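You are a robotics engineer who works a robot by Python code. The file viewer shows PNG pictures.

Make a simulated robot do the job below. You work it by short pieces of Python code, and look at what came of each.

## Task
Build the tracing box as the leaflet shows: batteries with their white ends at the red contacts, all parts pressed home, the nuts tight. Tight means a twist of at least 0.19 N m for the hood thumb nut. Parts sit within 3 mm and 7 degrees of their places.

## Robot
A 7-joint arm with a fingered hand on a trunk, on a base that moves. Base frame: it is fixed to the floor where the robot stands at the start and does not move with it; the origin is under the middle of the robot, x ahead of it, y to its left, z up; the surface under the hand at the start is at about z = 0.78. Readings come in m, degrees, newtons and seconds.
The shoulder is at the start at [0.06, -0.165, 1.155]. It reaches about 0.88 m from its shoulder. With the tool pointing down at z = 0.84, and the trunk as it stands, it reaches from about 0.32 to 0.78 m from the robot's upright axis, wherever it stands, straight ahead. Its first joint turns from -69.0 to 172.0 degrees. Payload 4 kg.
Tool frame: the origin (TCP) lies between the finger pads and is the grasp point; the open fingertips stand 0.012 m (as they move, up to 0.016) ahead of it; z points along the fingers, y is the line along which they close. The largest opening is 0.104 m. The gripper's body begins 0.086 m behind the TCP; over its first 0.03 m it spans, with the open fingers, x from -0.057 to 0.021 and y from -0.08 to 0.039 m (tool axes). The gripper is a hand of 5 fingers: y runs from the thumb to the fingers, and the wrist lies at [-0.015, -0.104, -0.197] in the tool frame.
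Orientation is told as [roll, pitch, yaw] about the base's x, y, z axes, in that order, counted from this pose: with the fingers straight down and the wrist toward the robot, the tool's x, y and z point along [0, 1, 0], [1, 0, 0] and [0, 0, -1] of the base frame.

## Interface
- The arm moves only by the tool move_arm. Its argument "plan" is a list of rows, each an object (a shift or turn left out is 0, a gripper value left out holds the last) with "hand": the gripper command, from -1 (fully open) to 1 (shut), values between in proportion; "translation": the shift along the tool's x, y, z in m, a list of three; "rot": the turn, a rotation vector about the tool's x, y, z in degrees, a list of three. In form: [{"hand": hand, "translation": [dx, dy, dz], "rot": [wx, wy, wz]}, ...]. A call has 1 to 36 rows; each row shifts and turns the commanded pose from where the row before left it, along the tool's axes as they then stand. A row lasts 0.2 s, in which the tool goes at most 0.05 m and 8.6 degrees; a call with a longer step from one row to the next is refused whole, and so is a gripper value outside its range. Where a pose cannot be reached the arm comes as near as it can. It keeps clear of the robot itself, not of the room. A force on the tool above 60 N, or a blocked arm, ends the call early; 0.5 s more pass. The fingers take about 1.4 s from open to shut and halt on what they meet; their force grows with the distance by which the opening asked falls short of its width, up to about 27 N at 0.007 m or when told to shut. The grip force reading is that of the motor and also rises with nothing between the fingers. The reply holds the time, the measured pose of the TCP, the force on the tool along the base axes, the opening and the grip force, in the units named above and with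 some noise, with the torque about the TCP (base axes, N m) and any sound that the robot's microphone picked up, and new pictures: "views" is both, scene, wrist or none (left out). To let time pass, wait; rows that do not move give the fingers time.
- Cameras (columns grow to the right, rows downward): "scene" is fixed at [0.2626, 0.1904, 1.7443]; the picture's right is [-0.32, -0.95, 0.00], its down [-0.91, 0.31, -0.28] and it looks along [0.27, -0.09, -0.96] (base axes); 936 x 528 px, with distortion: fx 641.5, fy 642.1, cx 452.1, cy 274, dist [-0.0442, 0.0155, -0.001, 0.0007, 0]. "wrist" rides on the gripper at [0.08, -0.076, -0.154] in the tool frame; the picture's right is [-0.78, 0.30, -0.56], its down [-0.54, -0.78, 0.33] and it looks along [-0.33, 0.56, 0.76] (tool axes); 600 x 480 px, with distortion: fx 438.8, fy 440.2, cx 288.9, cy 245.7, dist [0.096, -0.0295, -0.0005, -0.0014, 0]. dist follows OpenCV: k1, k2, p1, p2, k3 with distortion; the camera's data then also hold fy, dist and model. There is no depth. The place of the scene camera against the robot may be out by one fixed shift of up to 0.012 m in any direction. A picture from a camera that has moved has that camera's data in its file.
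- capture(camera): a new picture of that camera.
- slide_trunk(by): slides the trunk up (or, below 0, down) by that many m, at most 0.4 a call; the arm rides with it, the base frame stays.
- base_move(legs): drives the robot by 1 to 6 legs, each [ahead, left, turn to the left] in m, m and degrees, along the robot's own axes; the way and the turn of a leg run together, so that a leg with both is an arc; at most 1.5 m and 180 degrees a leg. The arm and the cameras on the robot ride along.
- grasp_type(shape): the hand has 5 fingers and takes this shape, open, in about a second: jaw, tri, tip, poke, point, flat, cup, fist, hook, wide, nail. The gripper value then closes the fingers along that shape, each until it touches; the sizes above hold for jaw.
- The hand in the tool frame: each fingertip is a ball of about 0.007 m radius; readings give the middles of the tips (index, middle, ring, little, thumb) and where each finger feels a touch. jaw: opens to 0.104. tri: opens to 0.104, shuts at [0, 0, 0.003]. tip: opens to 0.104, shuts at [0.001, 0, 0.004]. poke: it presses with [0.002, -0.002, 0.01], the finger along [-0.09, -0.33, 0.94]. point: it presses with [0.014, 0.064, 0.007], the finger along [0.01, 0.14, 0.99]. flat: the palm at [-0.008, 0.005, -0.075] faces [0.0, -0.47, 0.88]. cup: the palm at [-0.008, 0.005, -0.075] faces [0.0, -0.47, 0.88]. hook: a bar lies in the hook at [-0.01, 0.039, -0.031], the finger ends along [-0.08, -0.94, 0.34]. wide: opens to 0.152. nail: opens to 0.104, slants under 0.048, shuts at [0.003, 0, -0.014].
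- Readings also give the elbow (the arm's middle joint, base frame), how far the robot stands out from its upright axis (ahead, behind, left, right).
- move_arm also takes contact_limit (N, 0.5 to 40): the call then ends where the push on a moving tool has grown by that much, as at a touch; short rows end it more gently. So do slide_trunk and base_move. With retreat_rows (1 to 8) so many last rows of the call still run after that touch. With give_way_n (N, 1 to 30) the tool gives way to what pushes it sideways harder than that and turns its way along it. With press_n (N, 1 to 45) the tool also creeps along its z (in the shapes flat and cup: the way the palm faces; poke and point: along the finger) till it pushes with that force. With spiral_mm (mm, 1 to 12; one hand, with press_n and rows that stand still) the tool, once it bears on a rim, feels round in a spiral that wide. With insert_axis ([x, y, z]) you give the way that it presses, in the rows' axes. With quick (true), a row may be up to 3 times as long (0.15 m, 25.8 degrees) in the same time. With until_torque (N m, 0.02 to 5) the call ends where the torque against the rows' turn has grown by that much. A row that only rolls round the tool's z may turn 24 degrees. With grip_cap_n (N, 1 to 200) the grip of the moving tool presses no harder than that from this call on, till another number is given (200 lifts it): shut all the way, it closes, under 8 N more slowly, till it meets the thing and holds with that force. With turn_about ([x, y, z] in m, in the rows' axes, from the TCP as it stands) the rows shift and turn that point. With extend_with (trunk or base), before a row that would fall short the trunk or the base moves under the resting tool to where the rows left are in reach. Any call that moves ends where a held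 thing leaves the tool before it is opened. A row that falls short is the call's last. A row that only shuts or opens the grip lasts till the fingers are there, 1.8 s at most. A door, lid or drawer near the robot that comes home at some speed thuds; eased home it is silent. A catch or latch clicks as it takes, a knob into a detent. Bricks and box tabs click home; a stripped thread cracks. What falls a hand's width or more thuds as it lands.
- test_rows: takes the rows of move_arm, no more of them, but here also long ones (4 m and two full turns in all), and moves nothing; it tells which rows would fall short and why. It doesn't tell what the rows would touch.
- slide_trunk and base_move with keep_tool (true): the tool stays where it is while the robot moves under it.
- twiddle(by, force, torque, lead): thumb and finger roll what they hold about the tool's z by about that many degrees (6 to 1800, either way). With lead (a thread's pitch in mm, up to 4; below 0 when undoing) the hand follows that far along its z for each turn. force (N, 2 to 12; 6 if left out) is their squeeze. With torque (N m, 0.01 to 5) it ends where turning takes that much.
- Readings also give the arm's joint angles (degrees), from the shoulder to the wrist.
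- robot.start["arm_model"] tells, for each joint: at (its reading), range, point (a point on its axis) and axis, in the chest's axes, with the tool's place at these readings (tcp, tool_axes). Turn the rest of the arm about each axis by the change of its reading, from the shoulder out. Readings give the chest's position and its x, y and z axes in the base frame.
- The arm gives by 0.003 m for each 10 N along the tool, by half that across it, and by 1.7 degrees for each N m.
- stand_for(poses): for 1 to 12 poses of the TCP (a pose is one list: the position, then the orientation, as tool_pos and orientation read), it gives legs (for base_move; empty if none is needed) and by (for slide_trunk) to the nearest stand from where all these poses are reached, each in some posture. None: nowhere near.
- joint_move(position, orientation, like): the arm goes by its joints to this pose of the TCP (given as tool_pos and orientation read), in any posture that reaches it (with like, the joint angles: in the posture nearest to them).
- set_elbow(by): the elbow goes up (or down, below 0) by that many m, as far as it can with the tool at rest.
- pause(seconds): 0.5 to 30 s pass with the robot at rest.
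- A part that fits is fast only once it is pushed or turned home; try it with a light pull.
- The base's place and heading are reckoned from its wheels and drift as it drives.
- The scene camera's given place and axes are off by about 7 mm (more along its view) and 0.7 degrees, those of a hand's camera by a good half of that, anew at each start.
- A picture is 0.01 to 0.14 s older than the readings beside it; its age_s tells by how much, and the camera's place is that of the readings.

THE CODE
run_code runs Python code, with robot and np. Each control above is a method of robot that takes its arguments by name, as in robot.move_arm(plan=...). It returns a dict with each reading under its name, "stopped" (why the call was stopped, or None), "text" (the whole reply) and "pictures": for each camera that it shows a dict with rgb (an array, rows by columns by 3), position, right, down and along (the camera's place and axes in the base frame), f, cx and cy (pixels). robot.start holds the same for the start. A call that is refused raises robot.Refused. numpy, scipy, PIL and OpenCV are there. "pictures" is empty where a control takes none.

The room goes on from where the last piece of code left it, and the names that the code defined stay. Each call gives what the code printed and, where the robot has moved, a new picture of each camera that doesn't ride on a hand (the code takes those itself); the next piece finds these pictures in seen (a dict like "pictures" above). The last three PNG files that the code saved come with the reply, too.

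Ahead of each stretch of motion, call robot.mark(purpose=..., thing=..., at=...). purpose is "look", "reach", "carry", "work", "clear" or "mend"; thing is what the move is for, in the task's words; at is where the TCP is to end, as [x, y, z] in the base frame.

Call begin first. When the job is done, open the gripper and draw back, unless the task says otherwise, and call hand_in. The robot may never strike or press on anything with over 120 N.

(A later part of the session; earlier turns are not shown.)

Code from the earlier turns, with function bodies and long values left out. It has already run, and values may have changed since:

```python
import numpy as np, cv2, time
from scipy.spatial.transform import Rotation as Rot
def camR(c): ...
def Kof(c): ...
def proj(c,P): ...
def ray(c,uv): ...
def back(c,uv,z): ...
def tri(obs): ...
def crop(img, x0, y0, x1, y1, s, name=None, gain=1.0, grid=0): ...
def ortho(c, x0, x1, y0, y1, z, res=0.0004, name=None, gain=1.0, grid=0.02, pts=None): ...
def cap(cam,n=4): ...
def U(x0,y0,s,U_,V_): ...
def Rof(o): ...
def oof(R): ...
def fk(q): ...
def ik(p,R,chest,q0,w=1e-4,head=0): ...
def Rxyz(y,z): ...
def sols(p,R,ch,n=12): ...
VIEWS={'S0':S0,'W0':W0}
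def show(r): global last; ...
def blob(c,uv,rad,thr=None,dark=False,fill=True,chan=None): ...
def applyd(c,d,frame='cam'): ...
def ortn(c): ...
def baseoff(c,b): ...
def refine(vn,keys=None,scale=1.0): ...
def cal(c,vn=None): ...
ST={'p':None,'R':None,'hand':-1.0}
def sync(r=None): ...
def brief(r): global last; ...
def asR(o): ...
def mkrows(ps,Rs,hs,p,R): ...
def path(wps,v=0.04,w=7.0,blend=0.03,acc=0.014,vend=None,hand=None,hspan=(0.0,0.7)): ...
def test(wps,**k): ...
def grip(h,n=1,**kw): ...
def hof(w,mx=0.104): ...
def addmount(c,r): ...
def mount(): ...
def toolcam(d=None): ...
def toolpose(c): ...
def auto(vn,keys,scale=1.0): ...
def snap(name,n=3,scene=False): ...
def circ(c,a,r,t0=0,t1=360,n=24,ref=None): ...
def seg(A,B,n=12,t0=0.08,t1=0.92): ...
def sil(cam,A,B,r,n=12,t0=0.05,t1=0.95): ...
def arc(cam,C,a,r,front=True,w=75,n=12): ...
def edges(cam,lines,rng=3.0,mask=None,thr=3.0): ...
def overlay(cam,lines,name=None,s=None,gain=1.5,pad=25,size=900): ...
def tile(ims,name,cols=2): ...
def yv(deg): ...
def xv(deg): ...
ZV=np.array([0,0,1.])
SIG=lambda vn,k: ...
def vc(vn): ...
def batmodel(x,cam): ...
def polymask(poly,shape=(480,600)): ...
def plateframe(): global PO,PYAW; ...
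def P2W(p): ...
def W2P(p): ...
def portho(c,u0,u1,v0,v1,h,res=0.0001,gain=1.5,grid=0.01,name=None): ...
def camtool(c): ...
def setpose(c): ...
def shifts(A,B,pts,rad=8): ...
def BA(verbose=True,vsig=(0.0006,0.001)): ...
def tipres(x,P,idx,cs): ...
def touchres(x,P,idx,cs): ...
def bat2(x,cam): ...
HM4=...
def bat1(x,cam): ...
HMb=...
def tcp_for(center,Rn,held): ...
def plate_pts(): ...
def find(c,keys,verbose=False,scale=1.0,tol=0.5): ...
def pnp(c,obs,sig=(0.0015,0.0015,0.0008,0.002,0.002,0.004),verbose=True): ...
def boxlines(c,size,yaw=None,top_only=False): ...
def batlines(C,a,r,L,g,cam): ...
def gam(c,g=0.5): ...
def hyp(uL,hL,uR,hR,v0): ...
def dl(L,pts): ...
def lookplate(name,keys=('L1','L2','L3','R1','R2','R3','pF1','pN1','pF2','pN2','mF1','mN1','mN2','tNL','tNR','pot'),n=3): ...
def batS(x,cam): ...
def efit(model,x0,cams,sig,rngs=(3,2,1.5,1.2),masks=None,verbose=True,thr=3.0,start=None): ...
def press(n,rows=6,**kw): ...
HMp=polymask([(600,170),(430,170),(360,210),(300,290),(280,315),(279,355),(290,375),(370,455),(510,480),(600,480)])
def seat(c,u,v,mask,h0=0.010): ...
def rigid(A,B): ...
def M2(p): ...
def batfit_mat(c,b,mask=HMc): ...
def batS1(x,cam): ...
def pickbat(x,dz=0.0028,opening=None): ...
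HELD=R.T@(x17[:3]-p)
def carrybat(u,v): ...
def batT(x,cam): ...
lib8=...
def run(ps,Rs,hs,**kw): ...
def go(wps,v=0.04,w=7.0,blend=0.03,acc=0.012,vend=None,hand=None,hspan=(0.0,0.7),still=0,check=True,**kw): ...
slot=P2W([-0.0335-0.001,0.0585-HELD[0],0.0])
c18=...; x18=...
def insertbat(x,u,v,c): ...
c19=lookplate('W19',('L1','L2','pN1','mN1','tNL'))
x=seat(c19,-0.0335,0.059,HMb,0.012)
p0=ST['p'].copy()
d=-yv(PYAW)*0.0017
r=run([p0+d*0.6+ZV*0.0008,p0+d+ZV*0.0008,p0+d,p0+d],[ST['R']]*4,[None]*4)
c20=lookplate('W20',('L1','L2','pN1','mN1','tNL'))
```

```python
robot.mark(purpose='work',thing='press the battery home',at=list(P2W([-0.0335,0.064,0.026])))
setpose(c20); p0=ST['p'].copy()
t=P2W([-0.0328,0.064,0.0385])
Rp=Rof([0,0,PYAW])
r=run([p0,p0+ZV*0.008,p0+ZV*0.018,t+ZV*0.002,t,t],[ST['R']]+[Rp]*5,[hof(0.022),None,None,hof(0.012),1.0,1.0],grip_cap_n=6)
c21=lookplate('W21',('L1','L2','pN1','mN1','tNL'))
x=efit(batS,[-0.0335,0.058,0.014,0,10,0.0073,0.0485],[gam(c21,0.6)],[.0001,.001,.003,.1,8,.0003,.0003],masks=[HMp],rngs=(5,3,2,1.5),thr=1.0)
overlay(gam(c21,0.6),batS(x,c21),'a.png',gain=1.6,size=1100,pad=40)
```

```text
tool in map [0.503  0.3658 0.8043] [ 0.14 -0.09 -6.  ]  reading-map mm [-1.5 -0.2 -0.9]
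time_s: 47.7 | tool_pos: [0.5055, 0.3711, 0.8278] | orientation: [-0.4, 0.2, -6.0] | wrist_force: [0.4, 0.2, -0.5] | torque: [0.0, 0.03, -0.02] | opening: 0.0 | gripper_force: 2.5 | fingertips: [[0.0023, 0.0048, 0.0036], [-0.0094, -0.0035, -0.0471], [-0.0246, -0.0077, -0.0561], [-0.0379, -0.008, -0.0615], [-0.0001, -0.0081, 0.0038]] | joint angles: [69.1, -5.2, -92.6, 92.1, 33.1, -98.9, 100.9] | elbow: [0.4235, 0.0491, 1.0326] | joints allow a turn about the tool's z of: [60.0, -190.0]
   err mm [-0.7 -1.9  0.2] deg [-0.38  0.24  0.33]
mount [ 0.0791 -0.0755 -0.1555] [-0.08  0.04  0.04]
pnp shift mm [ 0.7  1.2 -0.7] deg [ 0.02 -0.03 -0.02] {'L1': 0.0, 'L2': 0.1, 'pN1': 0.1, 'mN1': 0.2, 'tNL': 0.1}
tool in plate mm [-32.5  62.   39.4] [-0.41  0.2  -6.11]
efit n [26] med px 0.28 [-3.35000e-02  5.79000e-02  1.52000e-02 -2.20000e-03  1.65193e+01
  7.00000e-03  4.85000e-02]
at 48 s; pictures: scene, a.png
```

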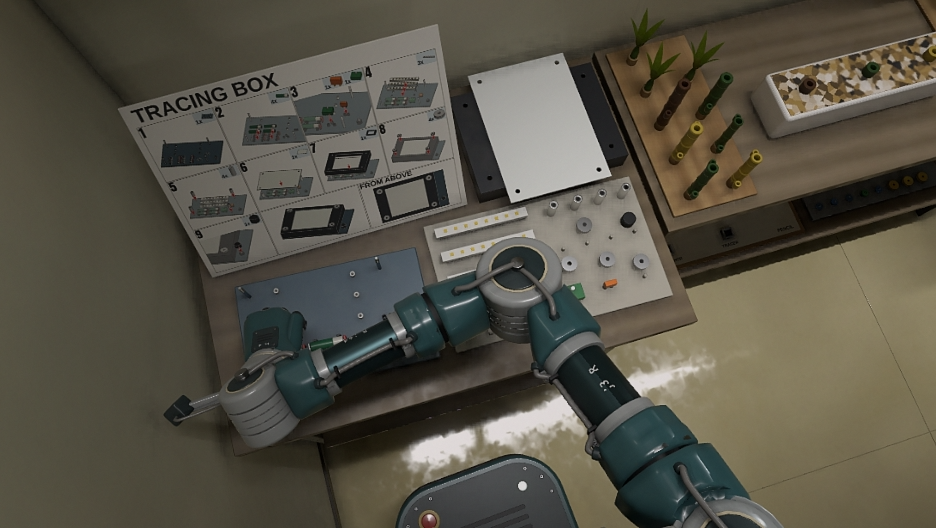

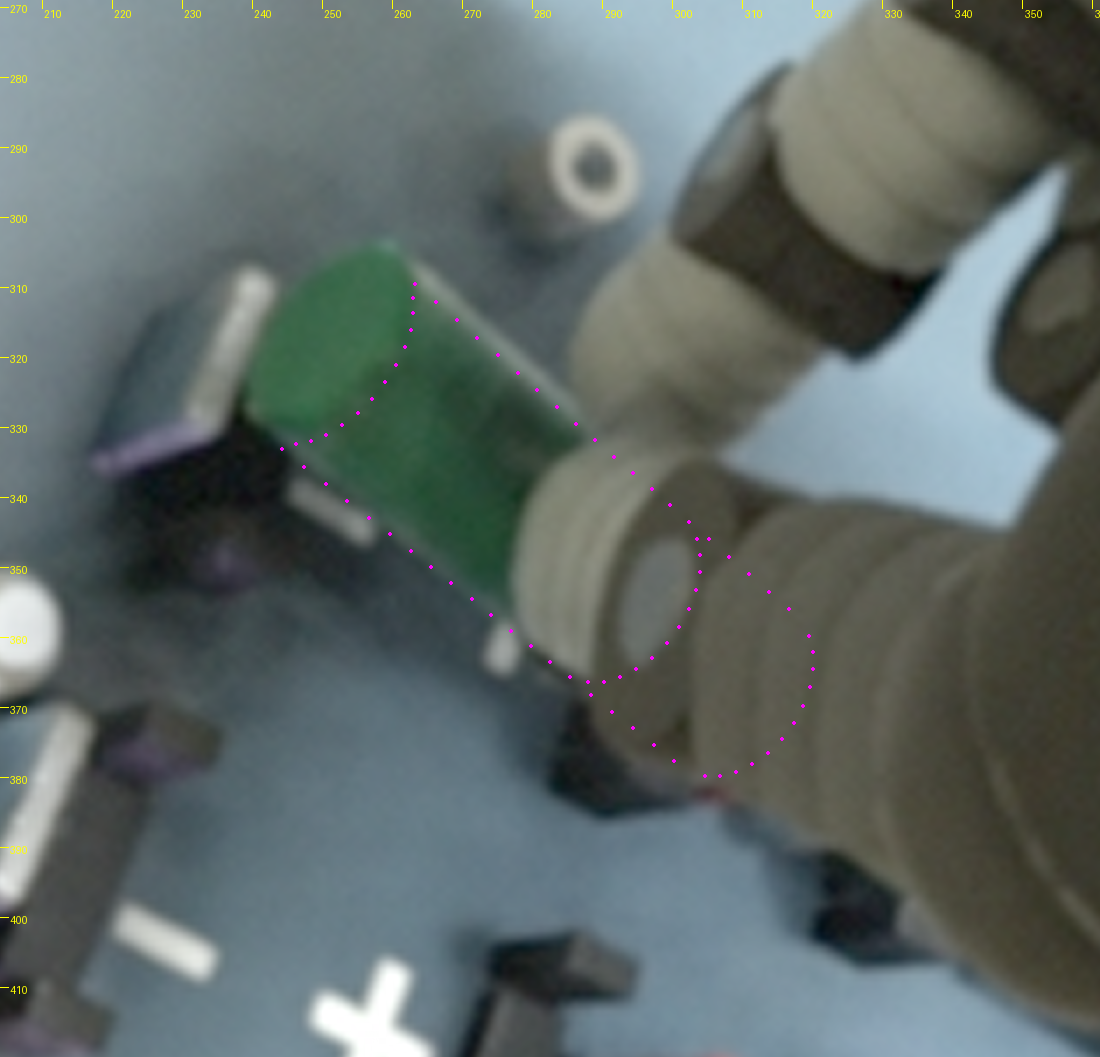

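```python
setpose(c21)
t=P2W([-0.0332,0.064,0.036]); 
r=run([t]*8,[Rof([0,0,PYAW])]*8,[None]*8,press_n=10)
c22=lookplate('W22',('L1','L2','pN1','mN1','tNL'))
x=seat(c22,-0.0335,0.059,HMp,0.0107)
overlay(gam(c22,0.6),batS(x,c22),'a.png',gain=1.6,size=1100,pad=40)
```

```text
tool in map [0.5063 0.3709 0.8284] [-0.41  0.2  -6.11]  reading-map mm [-0.8  0.2 -0.6]
time_s: 49.5 | tool_pos: [0.5054, 0.3724, 0.8221] | orientation: [0.3, -0.3, -6.6] | wrist_force: [0.8, -2.6, 8.2] | mean force: [0.54, -2.03, 9.7] | torque: [0.06, -0.03, 0.0] | opening: 0.0 | gripper_force: 6.3 | fingertips: [[0.0023, 0.0034, 0.0043], [-0.0088, -0.0025, -0.0587], [-0.0241, -0.0043, -0.0645], [-0.0372, -0.0056, -0.0701], [0.0003, -0.0067, 0.0039]] | joint angles: [68.2, -5.4, -93.0, 91.5, 31.7, -98.3, 101.8] | elbow: [0.4211, 0.0507, 1.0292] | joints allow a turn about the tool's z of: [60.0, -190.0]
   err mm [-0.4 -0.6 -3. ] deg [ 0.26 -0.33 -0.27]
mount [ 0.0788 -0.0745 -0.1544] [-0.05  0.04 -0.  ]
pnp shift mm [ 0.2  1.6 -0.4] deg [ 0.06 -0.03 -0.04] {'L1': 0.0, 'L2': 0.0, 'pN1': 0.1, 'mN1': 0.6, 'tNL': 0.2}
tool in plate mm [-32.2  63.3  32.9] [ 0.32 -0.31 -6.68]
v 59.8 h 11.2 tilt -3.2 r 7.29 | left clip 10.2 right clip 12.2
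at 50 s; pictures: scene, a.png
```

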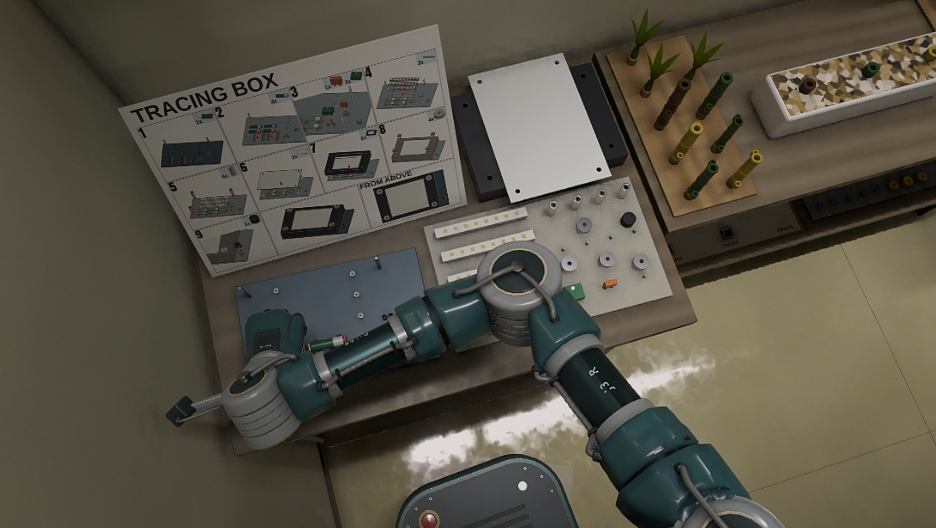

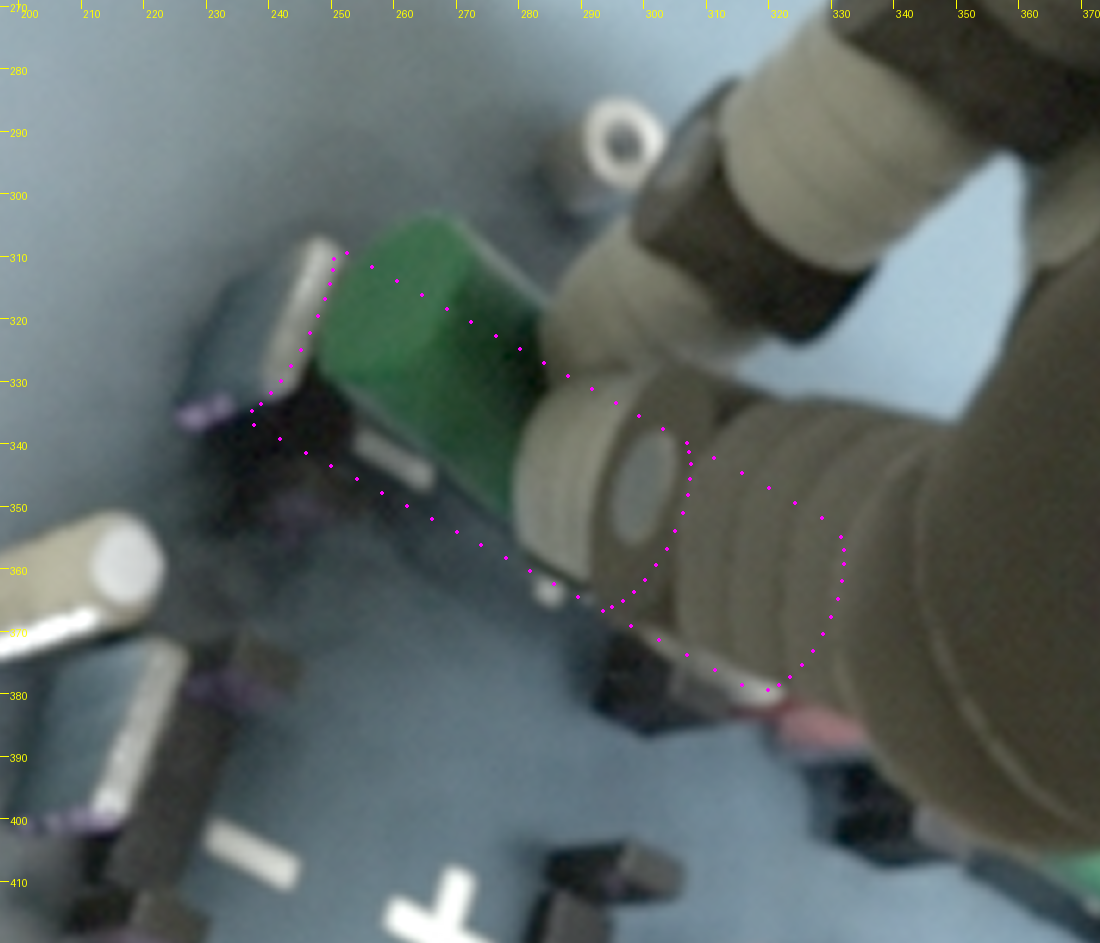

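```python
p0=ST['p'].copy(); d=-yv(PYAW)
ps=[p0+d*s for s in(0.001,0.002,0.003,0.004,0.004,0.004,0.004)]
r=run(ps,[ST['R']]*7,[None]*7,press_n=12)
c23=lookplate('W23',('L1','L2','pN1','mN1','tNL'))
overlay(gam(c23,0.6),bat1(np.r_[P2W([-0.0335,0.0588,0.0105]),PYAW,0],c23),'a.png',gain=1.6,size=1100,pad=40)
```

```text
time_s: 51.1 | tool_pos: [0.5062, 0.3702, 0.8219] | orientation: [0.6, -0.3, -6.5] | wrist_force: [1.7, 1.3, 13.0] | mean force: [1.67, 1.62, 11.35] | torque: [0.04, -0.01, -0.02] | opening: 0.0 | gripper_force: 6.2 | fingertips: [[0.0023, 0.0034, 0.0043], [-0.0088, -0.0025, -0.0587], [-0.0241, -0.0043, -0.0645], [-0.0372, -0.0056, -0.0701], [0.0003, -0.0067, 0.0039]] | touch: [[0.0027, 0.0004, 0.0058], -, -, -, -] | joint angles: [68.0, -4.9, -93.0, 92.0, 31.5, -98.1, 101.8] | elbow: [0.4231, 0.0456, 1.029] | joints allow a turn about the tool's z of: [60.0, -190.0]
   err mm [ 1.2  1.8 -0.2] deg [ 0.3  -0.03  0.1 ]
mount [ 0.082  -0.0766 -0.154 ] [-0.04  0.05 -0.03]
pnp shift mm [ 1.  -1.  -0.4] deg [ 0.02 -0.05 -0.09] {'L1': 0.0, 'L2': 0.2, 'pN1': 0.2, 'mN1': 0.4, 'tNL': 0.2}
tool in plate mm [-32.1  61.9  32.2] [ 0.56 -0.33 -6.61]
at 51 s; pictures: scene, a.png
```

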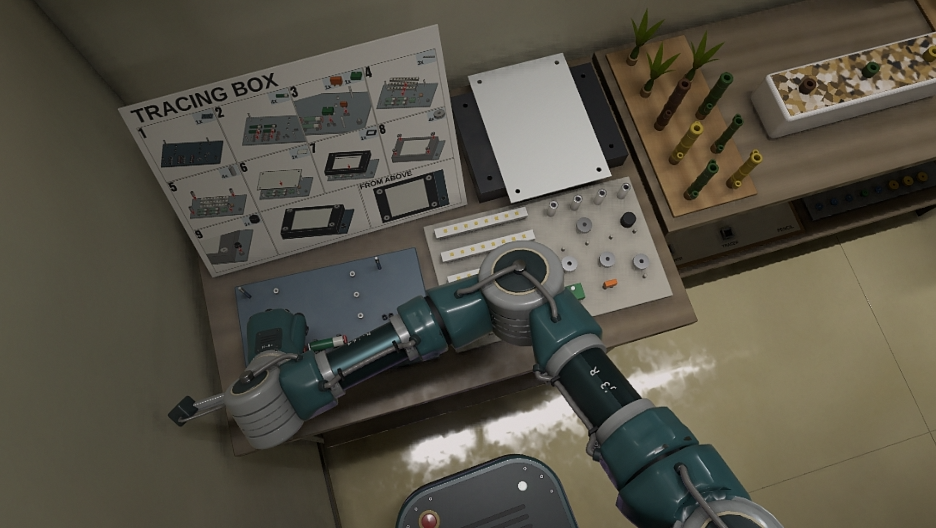

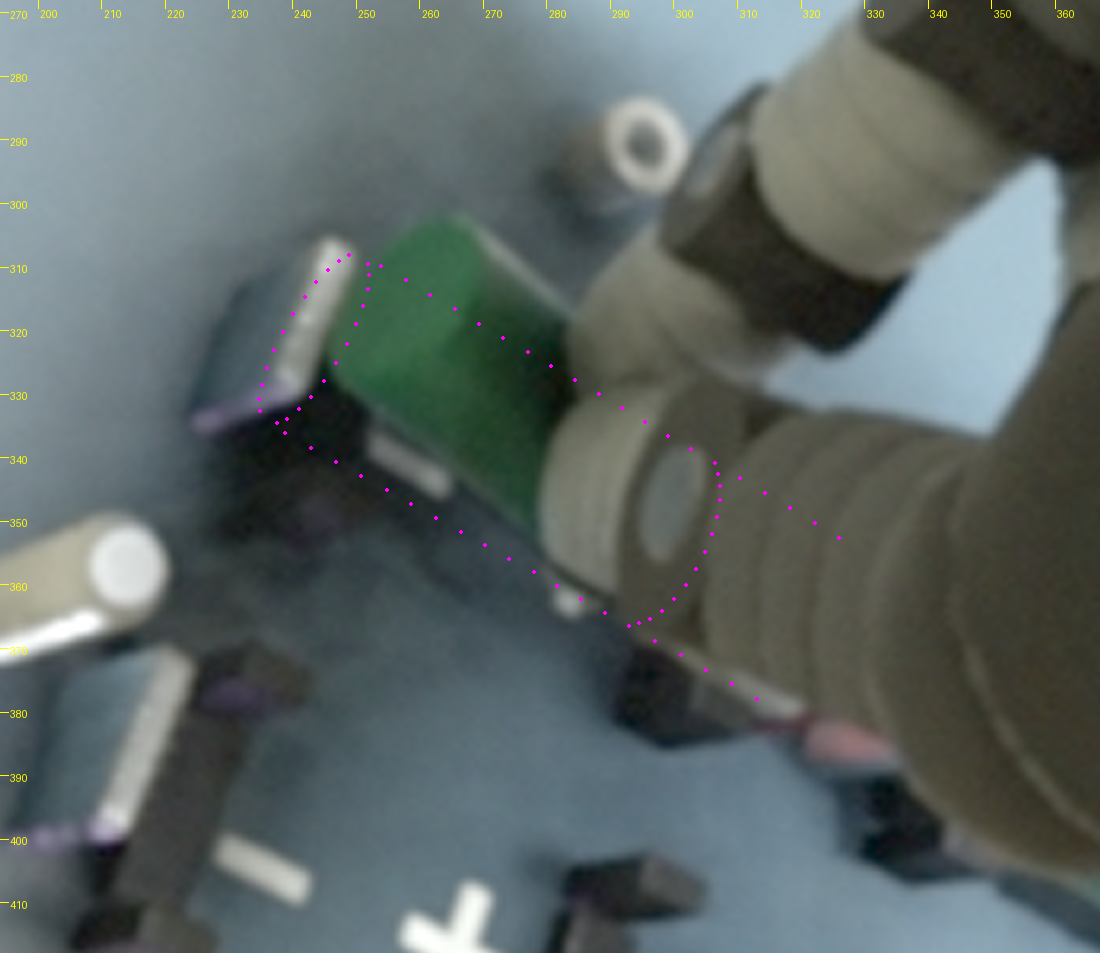

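```python
p0=ST['p'].copy(); d=-yv(PYAW)
ps=[p0+d*s for s in(0.0012,0.0024,0.0036,0.005,0.005,0.005,0.005)]
r=run(ps,[ST['R']]*7,[None]*7,press_n=16)
c24=lookplate('W24',('L1','L2','pN1','mN1','tNL'))
overlay(gam(c24,0.6),bat1(np.r_[P2W([-0.0335,0.0588,0.0105]),PYAW,0],c24),'a.png',gain=1.6,size=1100,pad=40)
```

```text
time_s: 53.1 | tool_pos: [0.5047, 0.3658, 0.8193] | orientation: [0.5, -0.4, -6.5] | wrist_force: [1.1, 3.0, 14.8] | mean force: [2.45, 2.53, 15.59] | torque: [0.08, 0.0, -0.01] | opening: 0.0 | gripper_force: 5.8 | fingertips: [[0.0023, 0.0034, 0.0043], [-0.0088, -0.0032, -0.0508], [-0.0249, -0.008, -0.0588], [-0.0366, -0.0086, -0.0649], [-0.0006, -0.0083, 0.0035]] | touch: [[0.0017, 0.0013, 0.007], -, -, -, [0.001, -0.0038, 0.0071]] | joint angles: [67.8, -4.0, -93.1, 92.9, 31.2, -98.0, 102.0] | elbow: [0.4215, 0.0428, 1.0257] | joints allow a turn about the tool's z of: [70.0, -190.0]
   err mm [-0.9  0.6 -2.6] deg [-0.11 -0.09 -0.  ]
mount [ 0.0793 -0.0755 -0.1545] [ 0.04 -0.08  0.08]
pnp shift mm [ 1.1  1.  -0. ] deg [-0.01 -0.01 -0.03] {'L1': 0.0, 'L2': 0.1, 'pN1': 0.2, 'mN1': 0.1, 'tNL': 0.0}
tool in plate mm [-32.1  57.2  30.4] [ 0.6  -0.43 -6.54]
at 53 s; pictures: scene, a.png
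```

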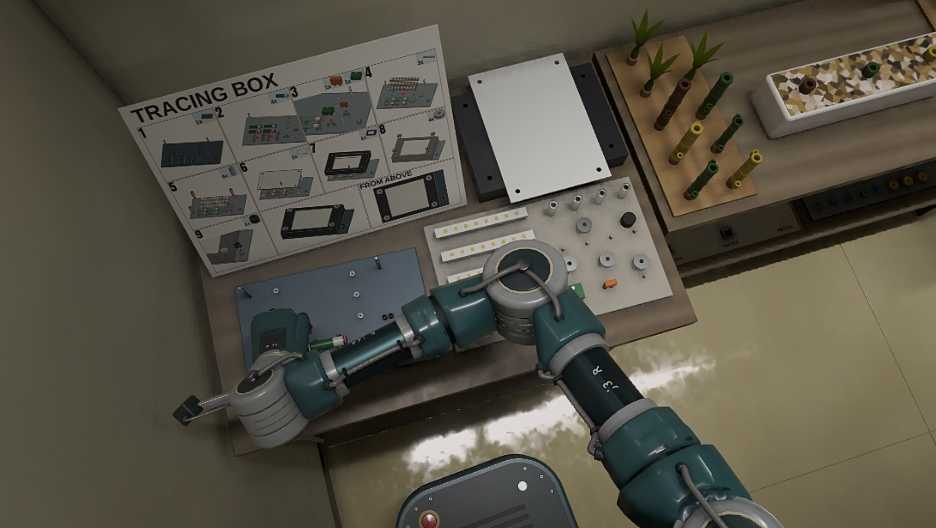

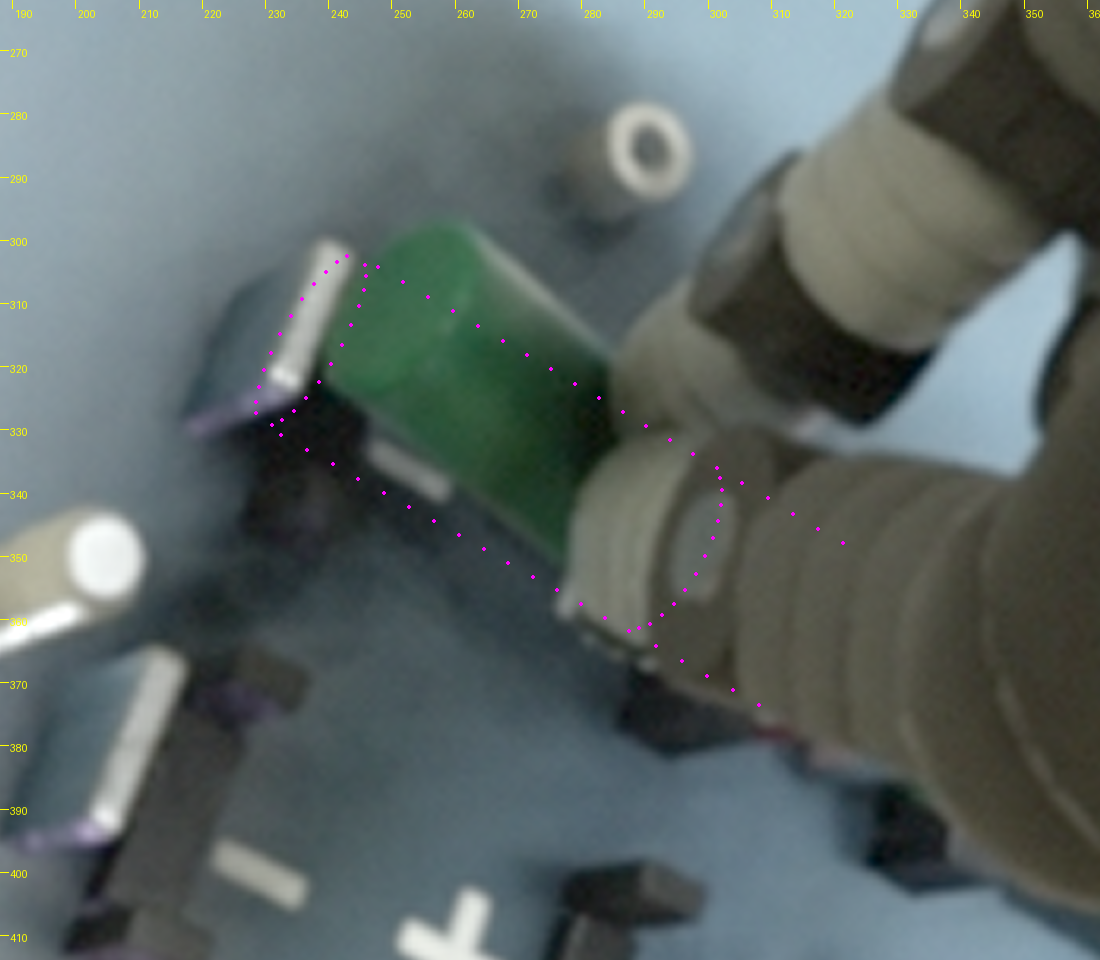

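```python
robot.mark(purpose='mend',thing='battery (wedged on the contact: grip anew and set it level)',at=list(P2W([-0.0335,0.057,0.0185])))
setpose(c24); ST['p']=ST['p']-ZV*0.0042   # commanded pose lies deeper by the arm's give
Rr=Rof([16,0,PYAW]); C=P2W([-0.0337,0.0575,0.0150]); tg=C-Rr@np.array([0.0,0.0005,0.0028])
up=tg-Rr[:,2]*0.021
ps=[ST['p']+ZV*0.009,(ST['p']+ZV*0.009+up)/2+ZV*0.003,up,up,tg-Rr[:,2]*0.012,tg-Rr[:,2]*0.005,tg,tg]
Rs=[Rof([3,0,PYAW]),Rof([10,0,PYAW]),Rr,Rr,Rr,Rr,Rr,Rr]
r=run(ps,Rs,[None,hof(0.025),None,None,None,None,None,None])
c25=lookplate('W25',('L1','L2','pN1','mN1','tNL'))
p,R=camtool(c25)
x=efit(batS,[-0.0335,0.058,0.015,0,16,0.0073,0.0485],[gam(c25,0.6)],[.0001,.001,.003,.1,8,.0003,.0003],masks=[HM4],rngs=(4,3,2,1.5),thr=1.0)
print(R.T@(P2W(x[:3])-p))
overlay(gam(c25,0.6),batS(x,c25),'a.png',gain=1.6,size=1100,pad=40)
```

```text
tool in map [0.5061 0.3662 0.8194] [ 0.6  -0.43 -6.54]  reading-map mm [-1.4 -0.4 -0.1]
time_s: 55.0 | tool_pos: [0.5008, 0.3637, 0.8041] | orientation: [15.5, 0.3, -6.1] | wrist_force: [-0.4, -0.3, -0.3] | torque: [0.01, 0.04, -0.01] | opening: 0.0238 | gripper_force: 0.1 | fingertips: [[0.0003, 0.019, 0.0044], [-0.0082, -0.0033, -0.0471], [-0.0247, -0.0069, -0.0549], [-0.0358, -0.0081, -0.062], [-0.0005, -0.0207, 0.0032]] | joint angles: [62.3, 4.9, -92.5, 101.4, 22.8, -86.5, 109.3] | elbow: [0.4114, -0.0122, 0.9967] | joints allow a turn about the tool's z of: [90.0, -200.0]
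   err mm [-3.2 -2.2 -2.7] deg [-0.46  0.35  0.23]
mount [ 0.081  -0.0749 -0.153 ] [-0.14 -0.04 -0.14]
pnp shift mm [ 0.7 -0.5  1. ] deg [-0.04 -0.04  0.06] {'L1': 0.1, 'L2': 0.0, 'mN1': 0.2, 'tNL': 0.1}
tool in plate mm [-35.8  54.7  14.9] [15.37  0.42 -5.95]
efit n [48] med px 0.40 [-3.35000e-02  5.82000e-02  1.53000e-02 -4.33000e-02  1.31883e+01
  7.50000e-03  4.90000e-02]
[0.00352445 0.00231801 0.00054962]
at 55 s; pictures: scene, a.png
```

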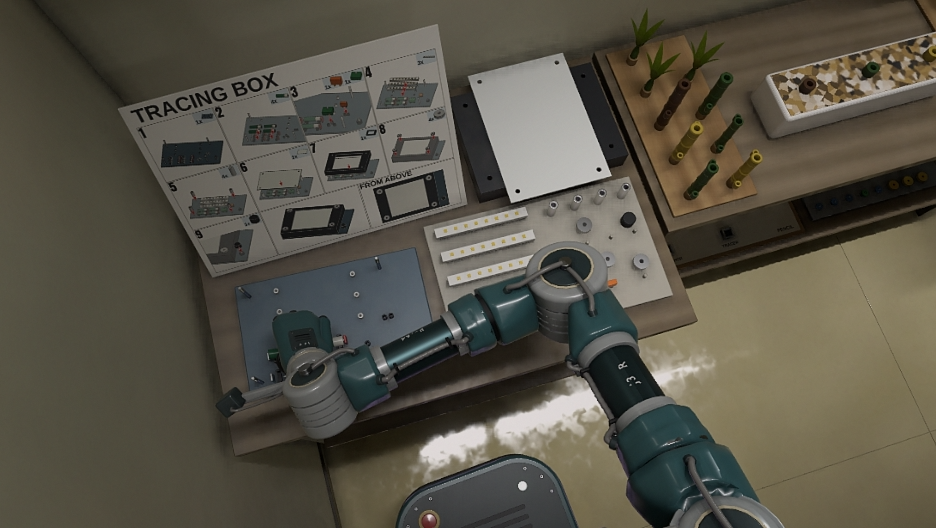

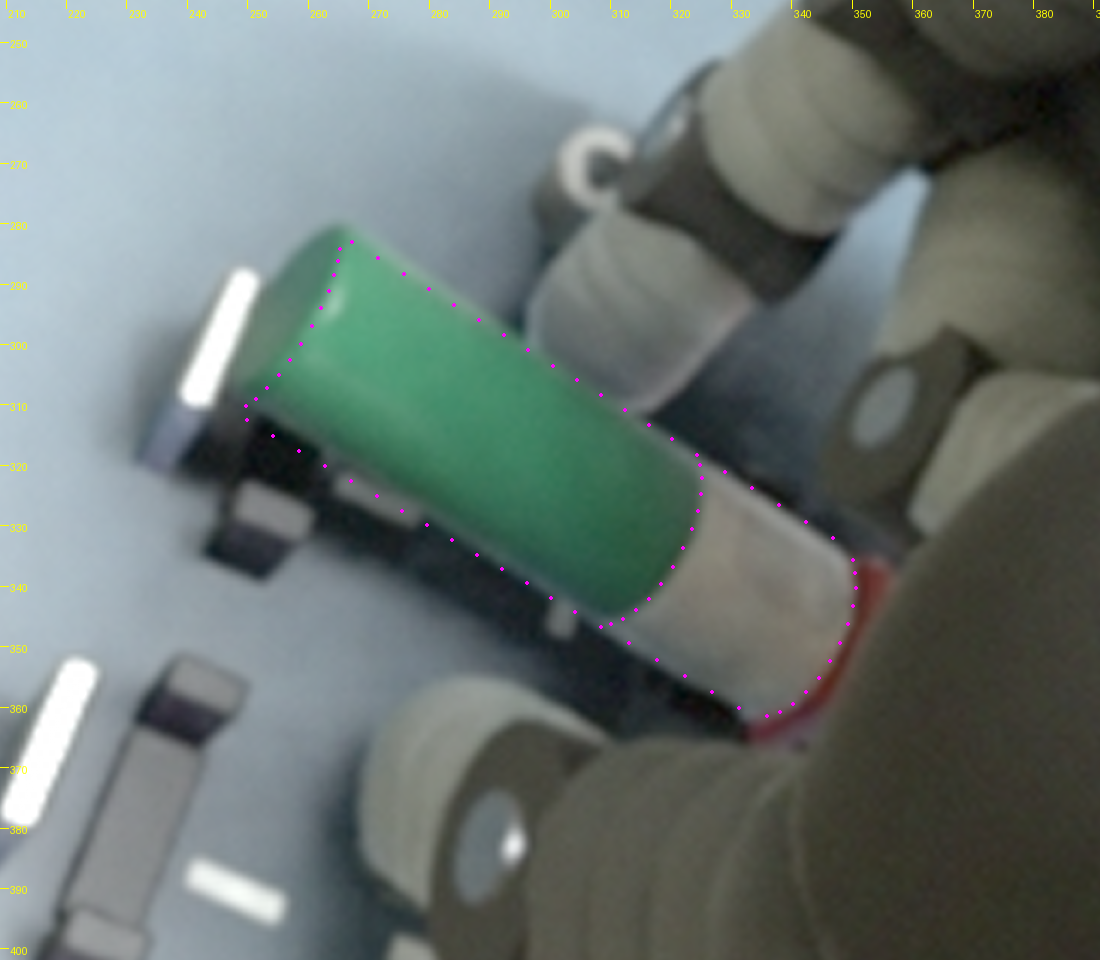

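```python
setpose(c25); tilt=x[4]+0.5
C=P2W(x[:3]); held=np.array([0.0008,0.0005,0.0028]); Rr=Rof([15.5,0,PYAW]); tg=C-Rr@held
r=run([tg,tg,tg],[Rr]*3,[None,None,1.0],grip_cap_n=5.5)
R2=Rof([15.5-tilt,0,PYAW]); t2=P2W([-0.0335,0.058,0.0265])-R2@held
r=run([tg+ZV*0.003,tg+ZV*0.007,(tg+ZV*0.011+t2)/2,t2,t2],[Rr,Rof([15.5-tilt*0.3,0,PYAW]),Rof([15.5-tilt*0.7,0,PYAW]),R2,R2],[None]*5)
c26=lookplate('W26',('L1','L2','pN1','mN1','mF1','tNL'))
p,R=camtool(c26)
x26=efit(batT,np.r_[held,0,0],[gam(c26,0.6)],[.002,.002,.0003,2,4],masks=[HMb],rngs=(4,3,2,1.5),thr=1.0)
print(W2P(p+R@x26[:3]))
overlay(gam(c26,0.6),batT(x26,c26),'a.png',gain=1.5,size=1200,pad=50)
```

```text
tool in map [0.5022 0.364  0.804 ] [15.37  0.42 -5.95]  reading-map mm [-1.4 -0.3  0.1]
time_s: 56.7 | tool_pos: [0.5042, 0.3669, 0.8059] | orientation: [15.9, -0.1, -6.6] | wrist_force: [-0.3, 0.1, -0.6] | mean force: [0.1, -0.17, 0.16] | torque: [-0.01, -0.04, -0.01] | opening: 0.0099 | gripper_force: 5.4 | fingertips: [[0.0011, 0.0119, 0.0035], [-0.0087, -0.0026, -0.049], [-0.025, -0.0073, -0.0574], [-0.0361, -0.0077, -0.0646], [-0.0005, -0.0118, 0.0029]] | touch: [[0.0011, 0.008, 0.0031], -, -, -, [-0.0001, -0.0071, 0.0031]] | joint angles: [62.4, 4.7, -92.3, 101.3, 22.3, -86.8, 109.8] | elbow: [0.4105, -0.0088, 0.9948] | joints allow a turn about the tool's z of: [90.0, -200.0]
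   err mm [ 0.  1. -1.] deg [ 0.39 -0.14 -0.27]
time_s: 58.2 | tool_pos: [0.5055, 0.3643, 0.8175] | orientation: [1.7, 0.0, -6.4] | wrist_force: [0.5, 0.0, 0.4] | torque: [-0.01, -0.01, -0.01] | opening: 0.0075 | gripper_force: 5.6 | fingertips: [[0.001, 0.0116, 0.0048], [-0.0077, -0.0022, -0.0576], [-0.0253, -0.0053, -0.0642], [-0.0376, -0.0065, -0.0704], [-0.0005, -0.0118, 0.0029]] | touch: [[0.0005, 0.0076, 0.0038], -, -, -, [-0.0003, -0.007, 0.0026]] | joint angles: [67.4, -3.3, -93.0, 94.0, 30.7, -97.4, 102.7] | elbow: [0.4217, 0.0354, 1.0194] | joints allow a turn about the tool's z of: [70.0, -200.0]
   err mm [ 1.3 -2.  -0.8] deg [-0.11  0.01 -0.07]
mount [ 0.081  -0.0772 -0.1541] [0.08 0.1  0.16]
pnp shift mm [ 0.8  0.4 -0.8] deg [ 0.01  0.   -0.06] {'L1': 0.1, 'L2': 0.2, 'pN1': 0.2, 'mN1': 0.1, 'mF1': 0.1, 'tNL': 0.0}
tool in plate mm [-32.8  56.5  27.7] [ 1.74 -0.16 -6.58]
efit n [49] med px 0.36 [ 1.0000e-03  6.0000e-04  2.7000e-03 -2.5729e+00 -5.6960e-01]
[-0.03222251  0.05755319  0.02504518]
at 58 s; pictures: scene, a.png
```

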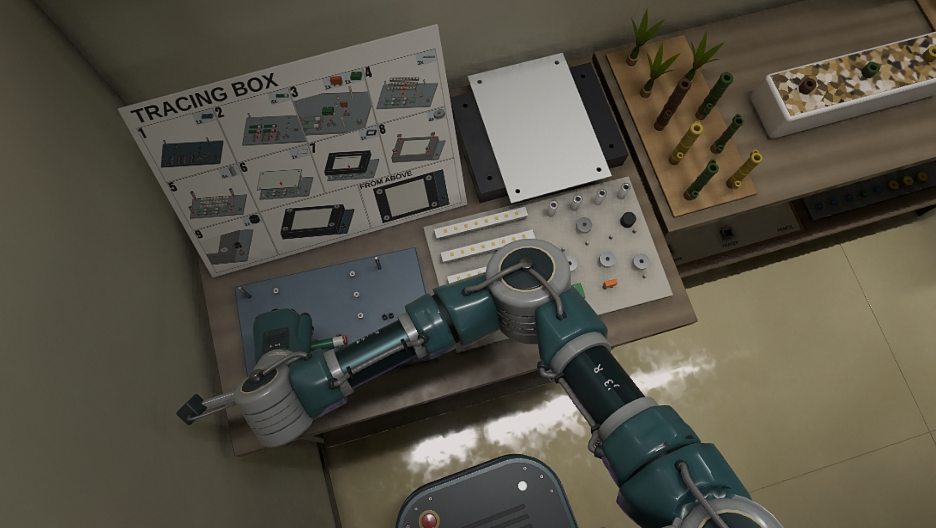

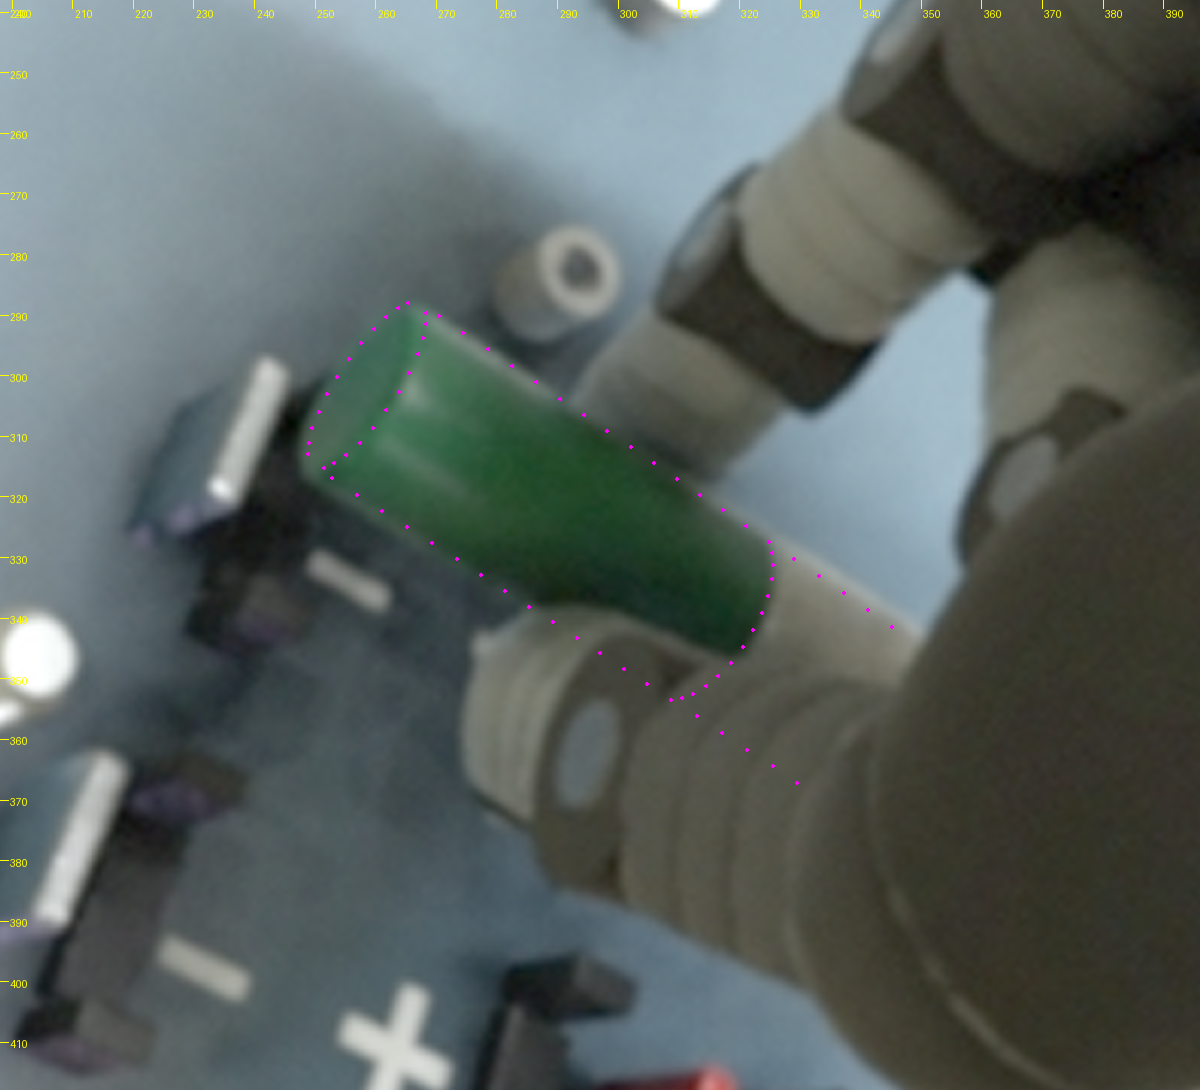

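```python
setpose(c26)
def insertbat(x,u,v,c,hs=(0.0245,0.0225,0.0205,0.018,0.0155,0.013,0.0115,0.010,0.010),lead=-1.5):
    p,R=camtool(c); held=x[:3]; o=oof(R)
    Rn=Rof([lead+x[4],o[1],PYAW-(x[3]+1.3)])
    ps=[tcp_for(P2W([u,v,h]),Rn,held) for h in hs]
    return run(ps,[Rn]*len(ps),[None]*len(ps),contact_limit=7)
r=insertbat(x26,-0.0335,0.0583,c26)
c27=lookplate('W27',('L1','L2','pN1','mN1','tNL'))
x=efit(batS,[-0.0335,0.058,0.013,0,-3,0.0073,0.0485],[gam(c27,0.6)],[.0001,.001,.003,.1,8,.0003,.0003],masks=[HMb],rngs=(5,3,2,1.5),thr=1.0)
overlay(gam(c27,0.6),batS(x,c27),'a.png',gain=1.6,size=1100,pad=40)
```

```text
tool in map [0.5054 0.3655 0.8168] [ 1.74 -0.16 -6.58]  reading-map mm [ 0.1 -1.2  0.7]
time_s: 60.2 | tool_pos: [0.5027, 0.3669, 0.8007] | orientation: [-1.9, -0.3, -5.3] | wrist_force: [-1.1, -1.5, -0.1] | torque: [-0.01, -0.03, -0.01] | opening: 0.0077 | gripper_force: 5.1 | fingertips: [[0.001, 0.01, 0.0043], [-0.0077, -0.0022, -0.0576], [-0.0253, -0.0053, -0.0642], [-0.0376, -0.0065, -0.0704], [0.0008, -0.0108, 0.0025]] | touch: [[0.0009, 0.007, -0.0006], -, -, -, [0.0003, -0.0066, -0.0011]] | joint angles: [66.8, -5.3, -94.7, 90.5, 30.6, -97.5, 100.3] | elbow: [0.4191, 0.0489, 1.0198] | joints allow a turn about the tool's z of: [60.0, -180.0]
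   err mm [-1.5  0.3 -1.1] deg [ 0.16 -0.16 -0.24]
mount [ 0.0794 -0.0748 -0.1558] [ 0.   -0.13  0.07]
pnp shift mm [ 0.5  0.4 -0.4] deg [ 0.    0.01 -0.02] {'L1': 0.1, 'L2': 0.1, 'mN1': 0.1}
tool in plate mm [-34.3  57.6  12.6] [-1.76 -0.25 -5.34]
efit n [37] med px 0.31 [-0.0335  0.0575  0.0142 -0.0126  2.8968  0.0074  0.0485]
at 60 s; pictures: scene, a.png
```

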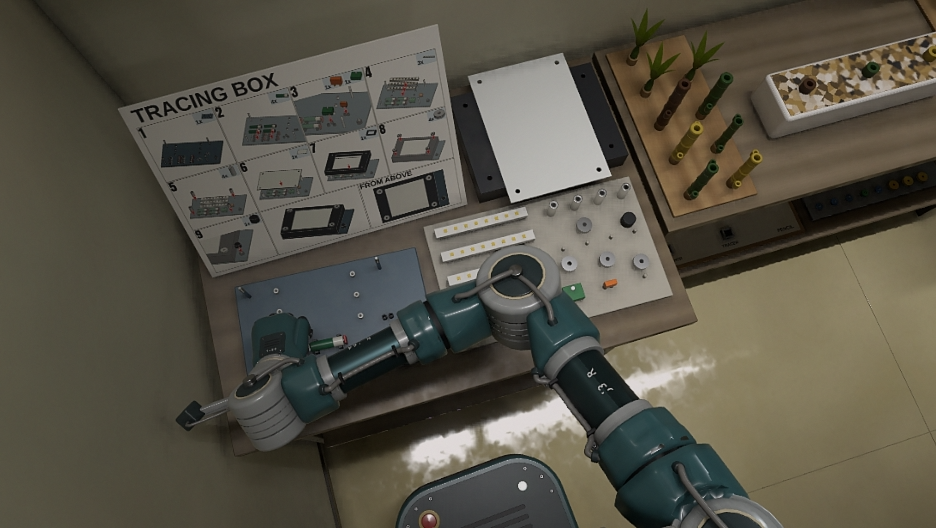

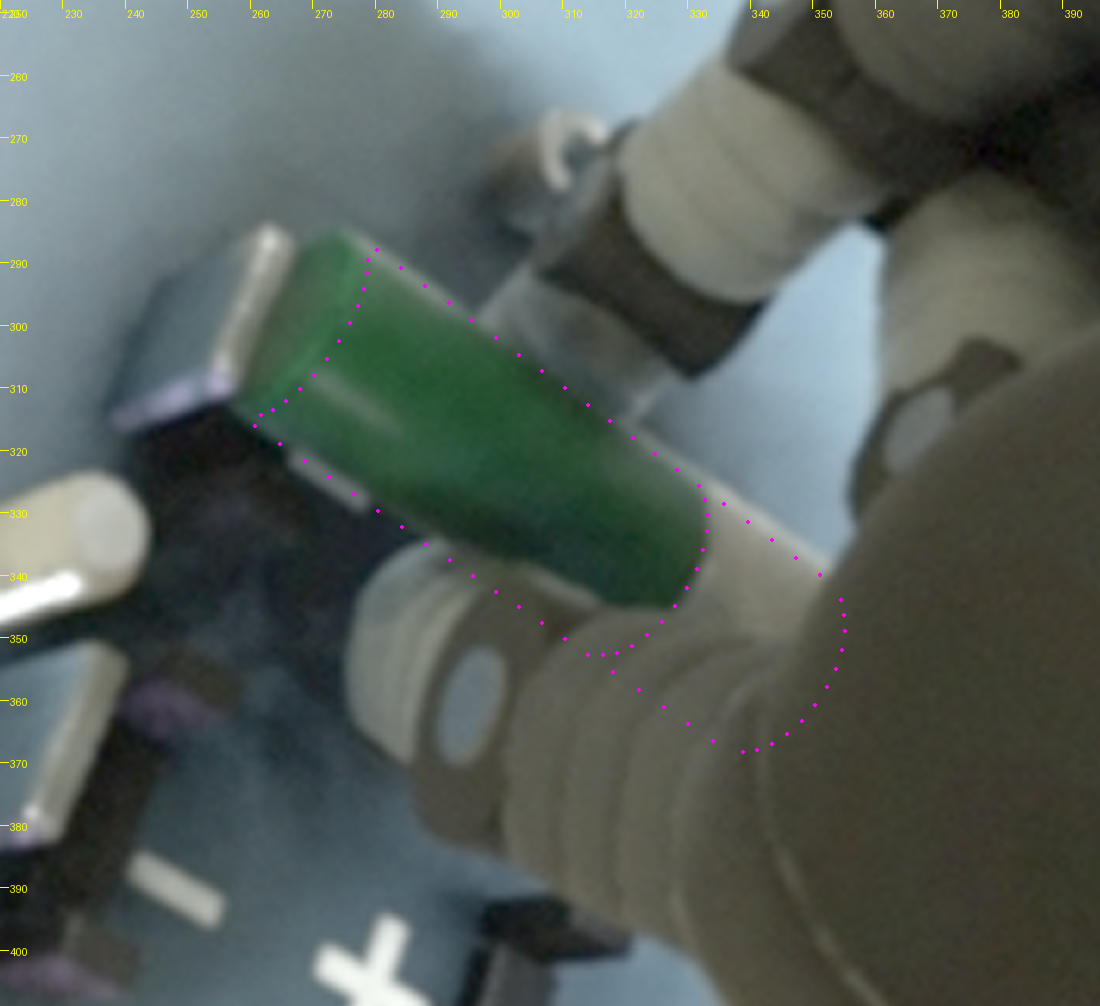

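```python
robot.mark(purpose='work',thing='press the battery home',at=list(P2W([-0.0335,0.058,0.026])))
setpose(c27)
def release_press(u,v,opening=0.022,n=10,roll=0,pitch=0):
    p0=ST['p'].copy(); Rp=Rof([roll,pitch,PYAW]); t=P2W([u,v,0.0355])
    r=run([p0+ZV*0.001,p0+ZV*0.009,p0+ZV*0.019,t+ZV*0.002,t],[ST['R']]+[Rp]*4,[hof(opening),None,None,hof(0.010),1.0],grip_cap_n=6)
    if r['bad']: return r
    return run([t]*8,[Rp]*8,[None]*8,press_n=n)
r=release_press(-0.0330,0.059)
c28=lookplate('W28',('L1','L2','pN1','mN1','tNL'))
x=seat(c28,-0.0335,0.059,HMp,0.0107)
overlay(gam(c28,0.6),batS(x,c28),'a.png',gain=1.6,size=1000,pad=40)
```

```text
tool in map [0.504  0.3668 0.8017] [-1.76 -0.25 -5.34]  reading-map mm [-1.3  0.1 -1. ]
time_s: 61.7 | tool_pos: [0.5034, 0.3679, 0.826] | orientation: [-0.2, 0.0, -5.8] | wrist_force: [0.1, 0.1, -0.1] | torque: [-0.01, 0.01, -0.01] | opening: 0.0075 | gripper_force: 5.5 | fingertips: [[0.0025, 0.0048, 0.0032], [-0.0078, -0.0039, -0.0515], [-0.0249, -0.007, -0.059], [-0.0356, -0.0083, -0.0642], [-0.0003, -0.0078, 0.0009]] | joint angles: [67.9, -4.7, -92.0, 92.9, 31.6, -99.2, 100.3] | elbow: [0.422, 0.0424, 1.0269] | joints allow a turn about the tool's z of: [60.0, -190.0]
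   err mm [-2.  -0.1  1.4] deg [-0.2   0.02  0.53]
time_s: 64.0 | tool_pos: [0.5036, 0.3688, 0.8005] | orientation: [-0.2, 0.0, -5.8] | wrist_force: [0.4, 0.1, 1.7] | mean force: [-0.05, 0.79, 0.59] | torque: [0.01, -0.01, 0.0] | opening: 0.0001 | gripper_force: 2.8 | fingertips: [[0.0017, 0.004, 0.0044], [-0.0099, -0.0024, -0.0591], [-0.0253, -0.0055, -0.065], [-0.0372, -0.0065, -0.0704], [-0.0004, -0.0069, 0.0029]] | joint angles: [65.7, -4.8, -93.8, 90.8, 29.4, -96.8, 100.8] | elbow: [0.4166, 0.0479, 1.0158] | joints allow a turn about the tool's z of: [60.0, -180.0]
   err mm [ -1.8   0.8 -24.1] deg [-0.2   0.02  0.53]
mount [ 0.0805 -0.0758 -0.1531] [ 0.06 -0.03 -0.09]
pnp shift mm [1.  0.4 0.5] deg [-0.   -0.03 -0.12] {'L1': 0.0, 'L2': 0.1, 'mN1': 0.1}
tool in plate mm [-33.8  60.4  10.8] [-0.21 -0.03 -5.81]
v 59.3 h 10.2 tilt -0.9 r 7.04 | left clip 9.9 right clip 10.5
at 64 s; pictures: scene, a.png
```

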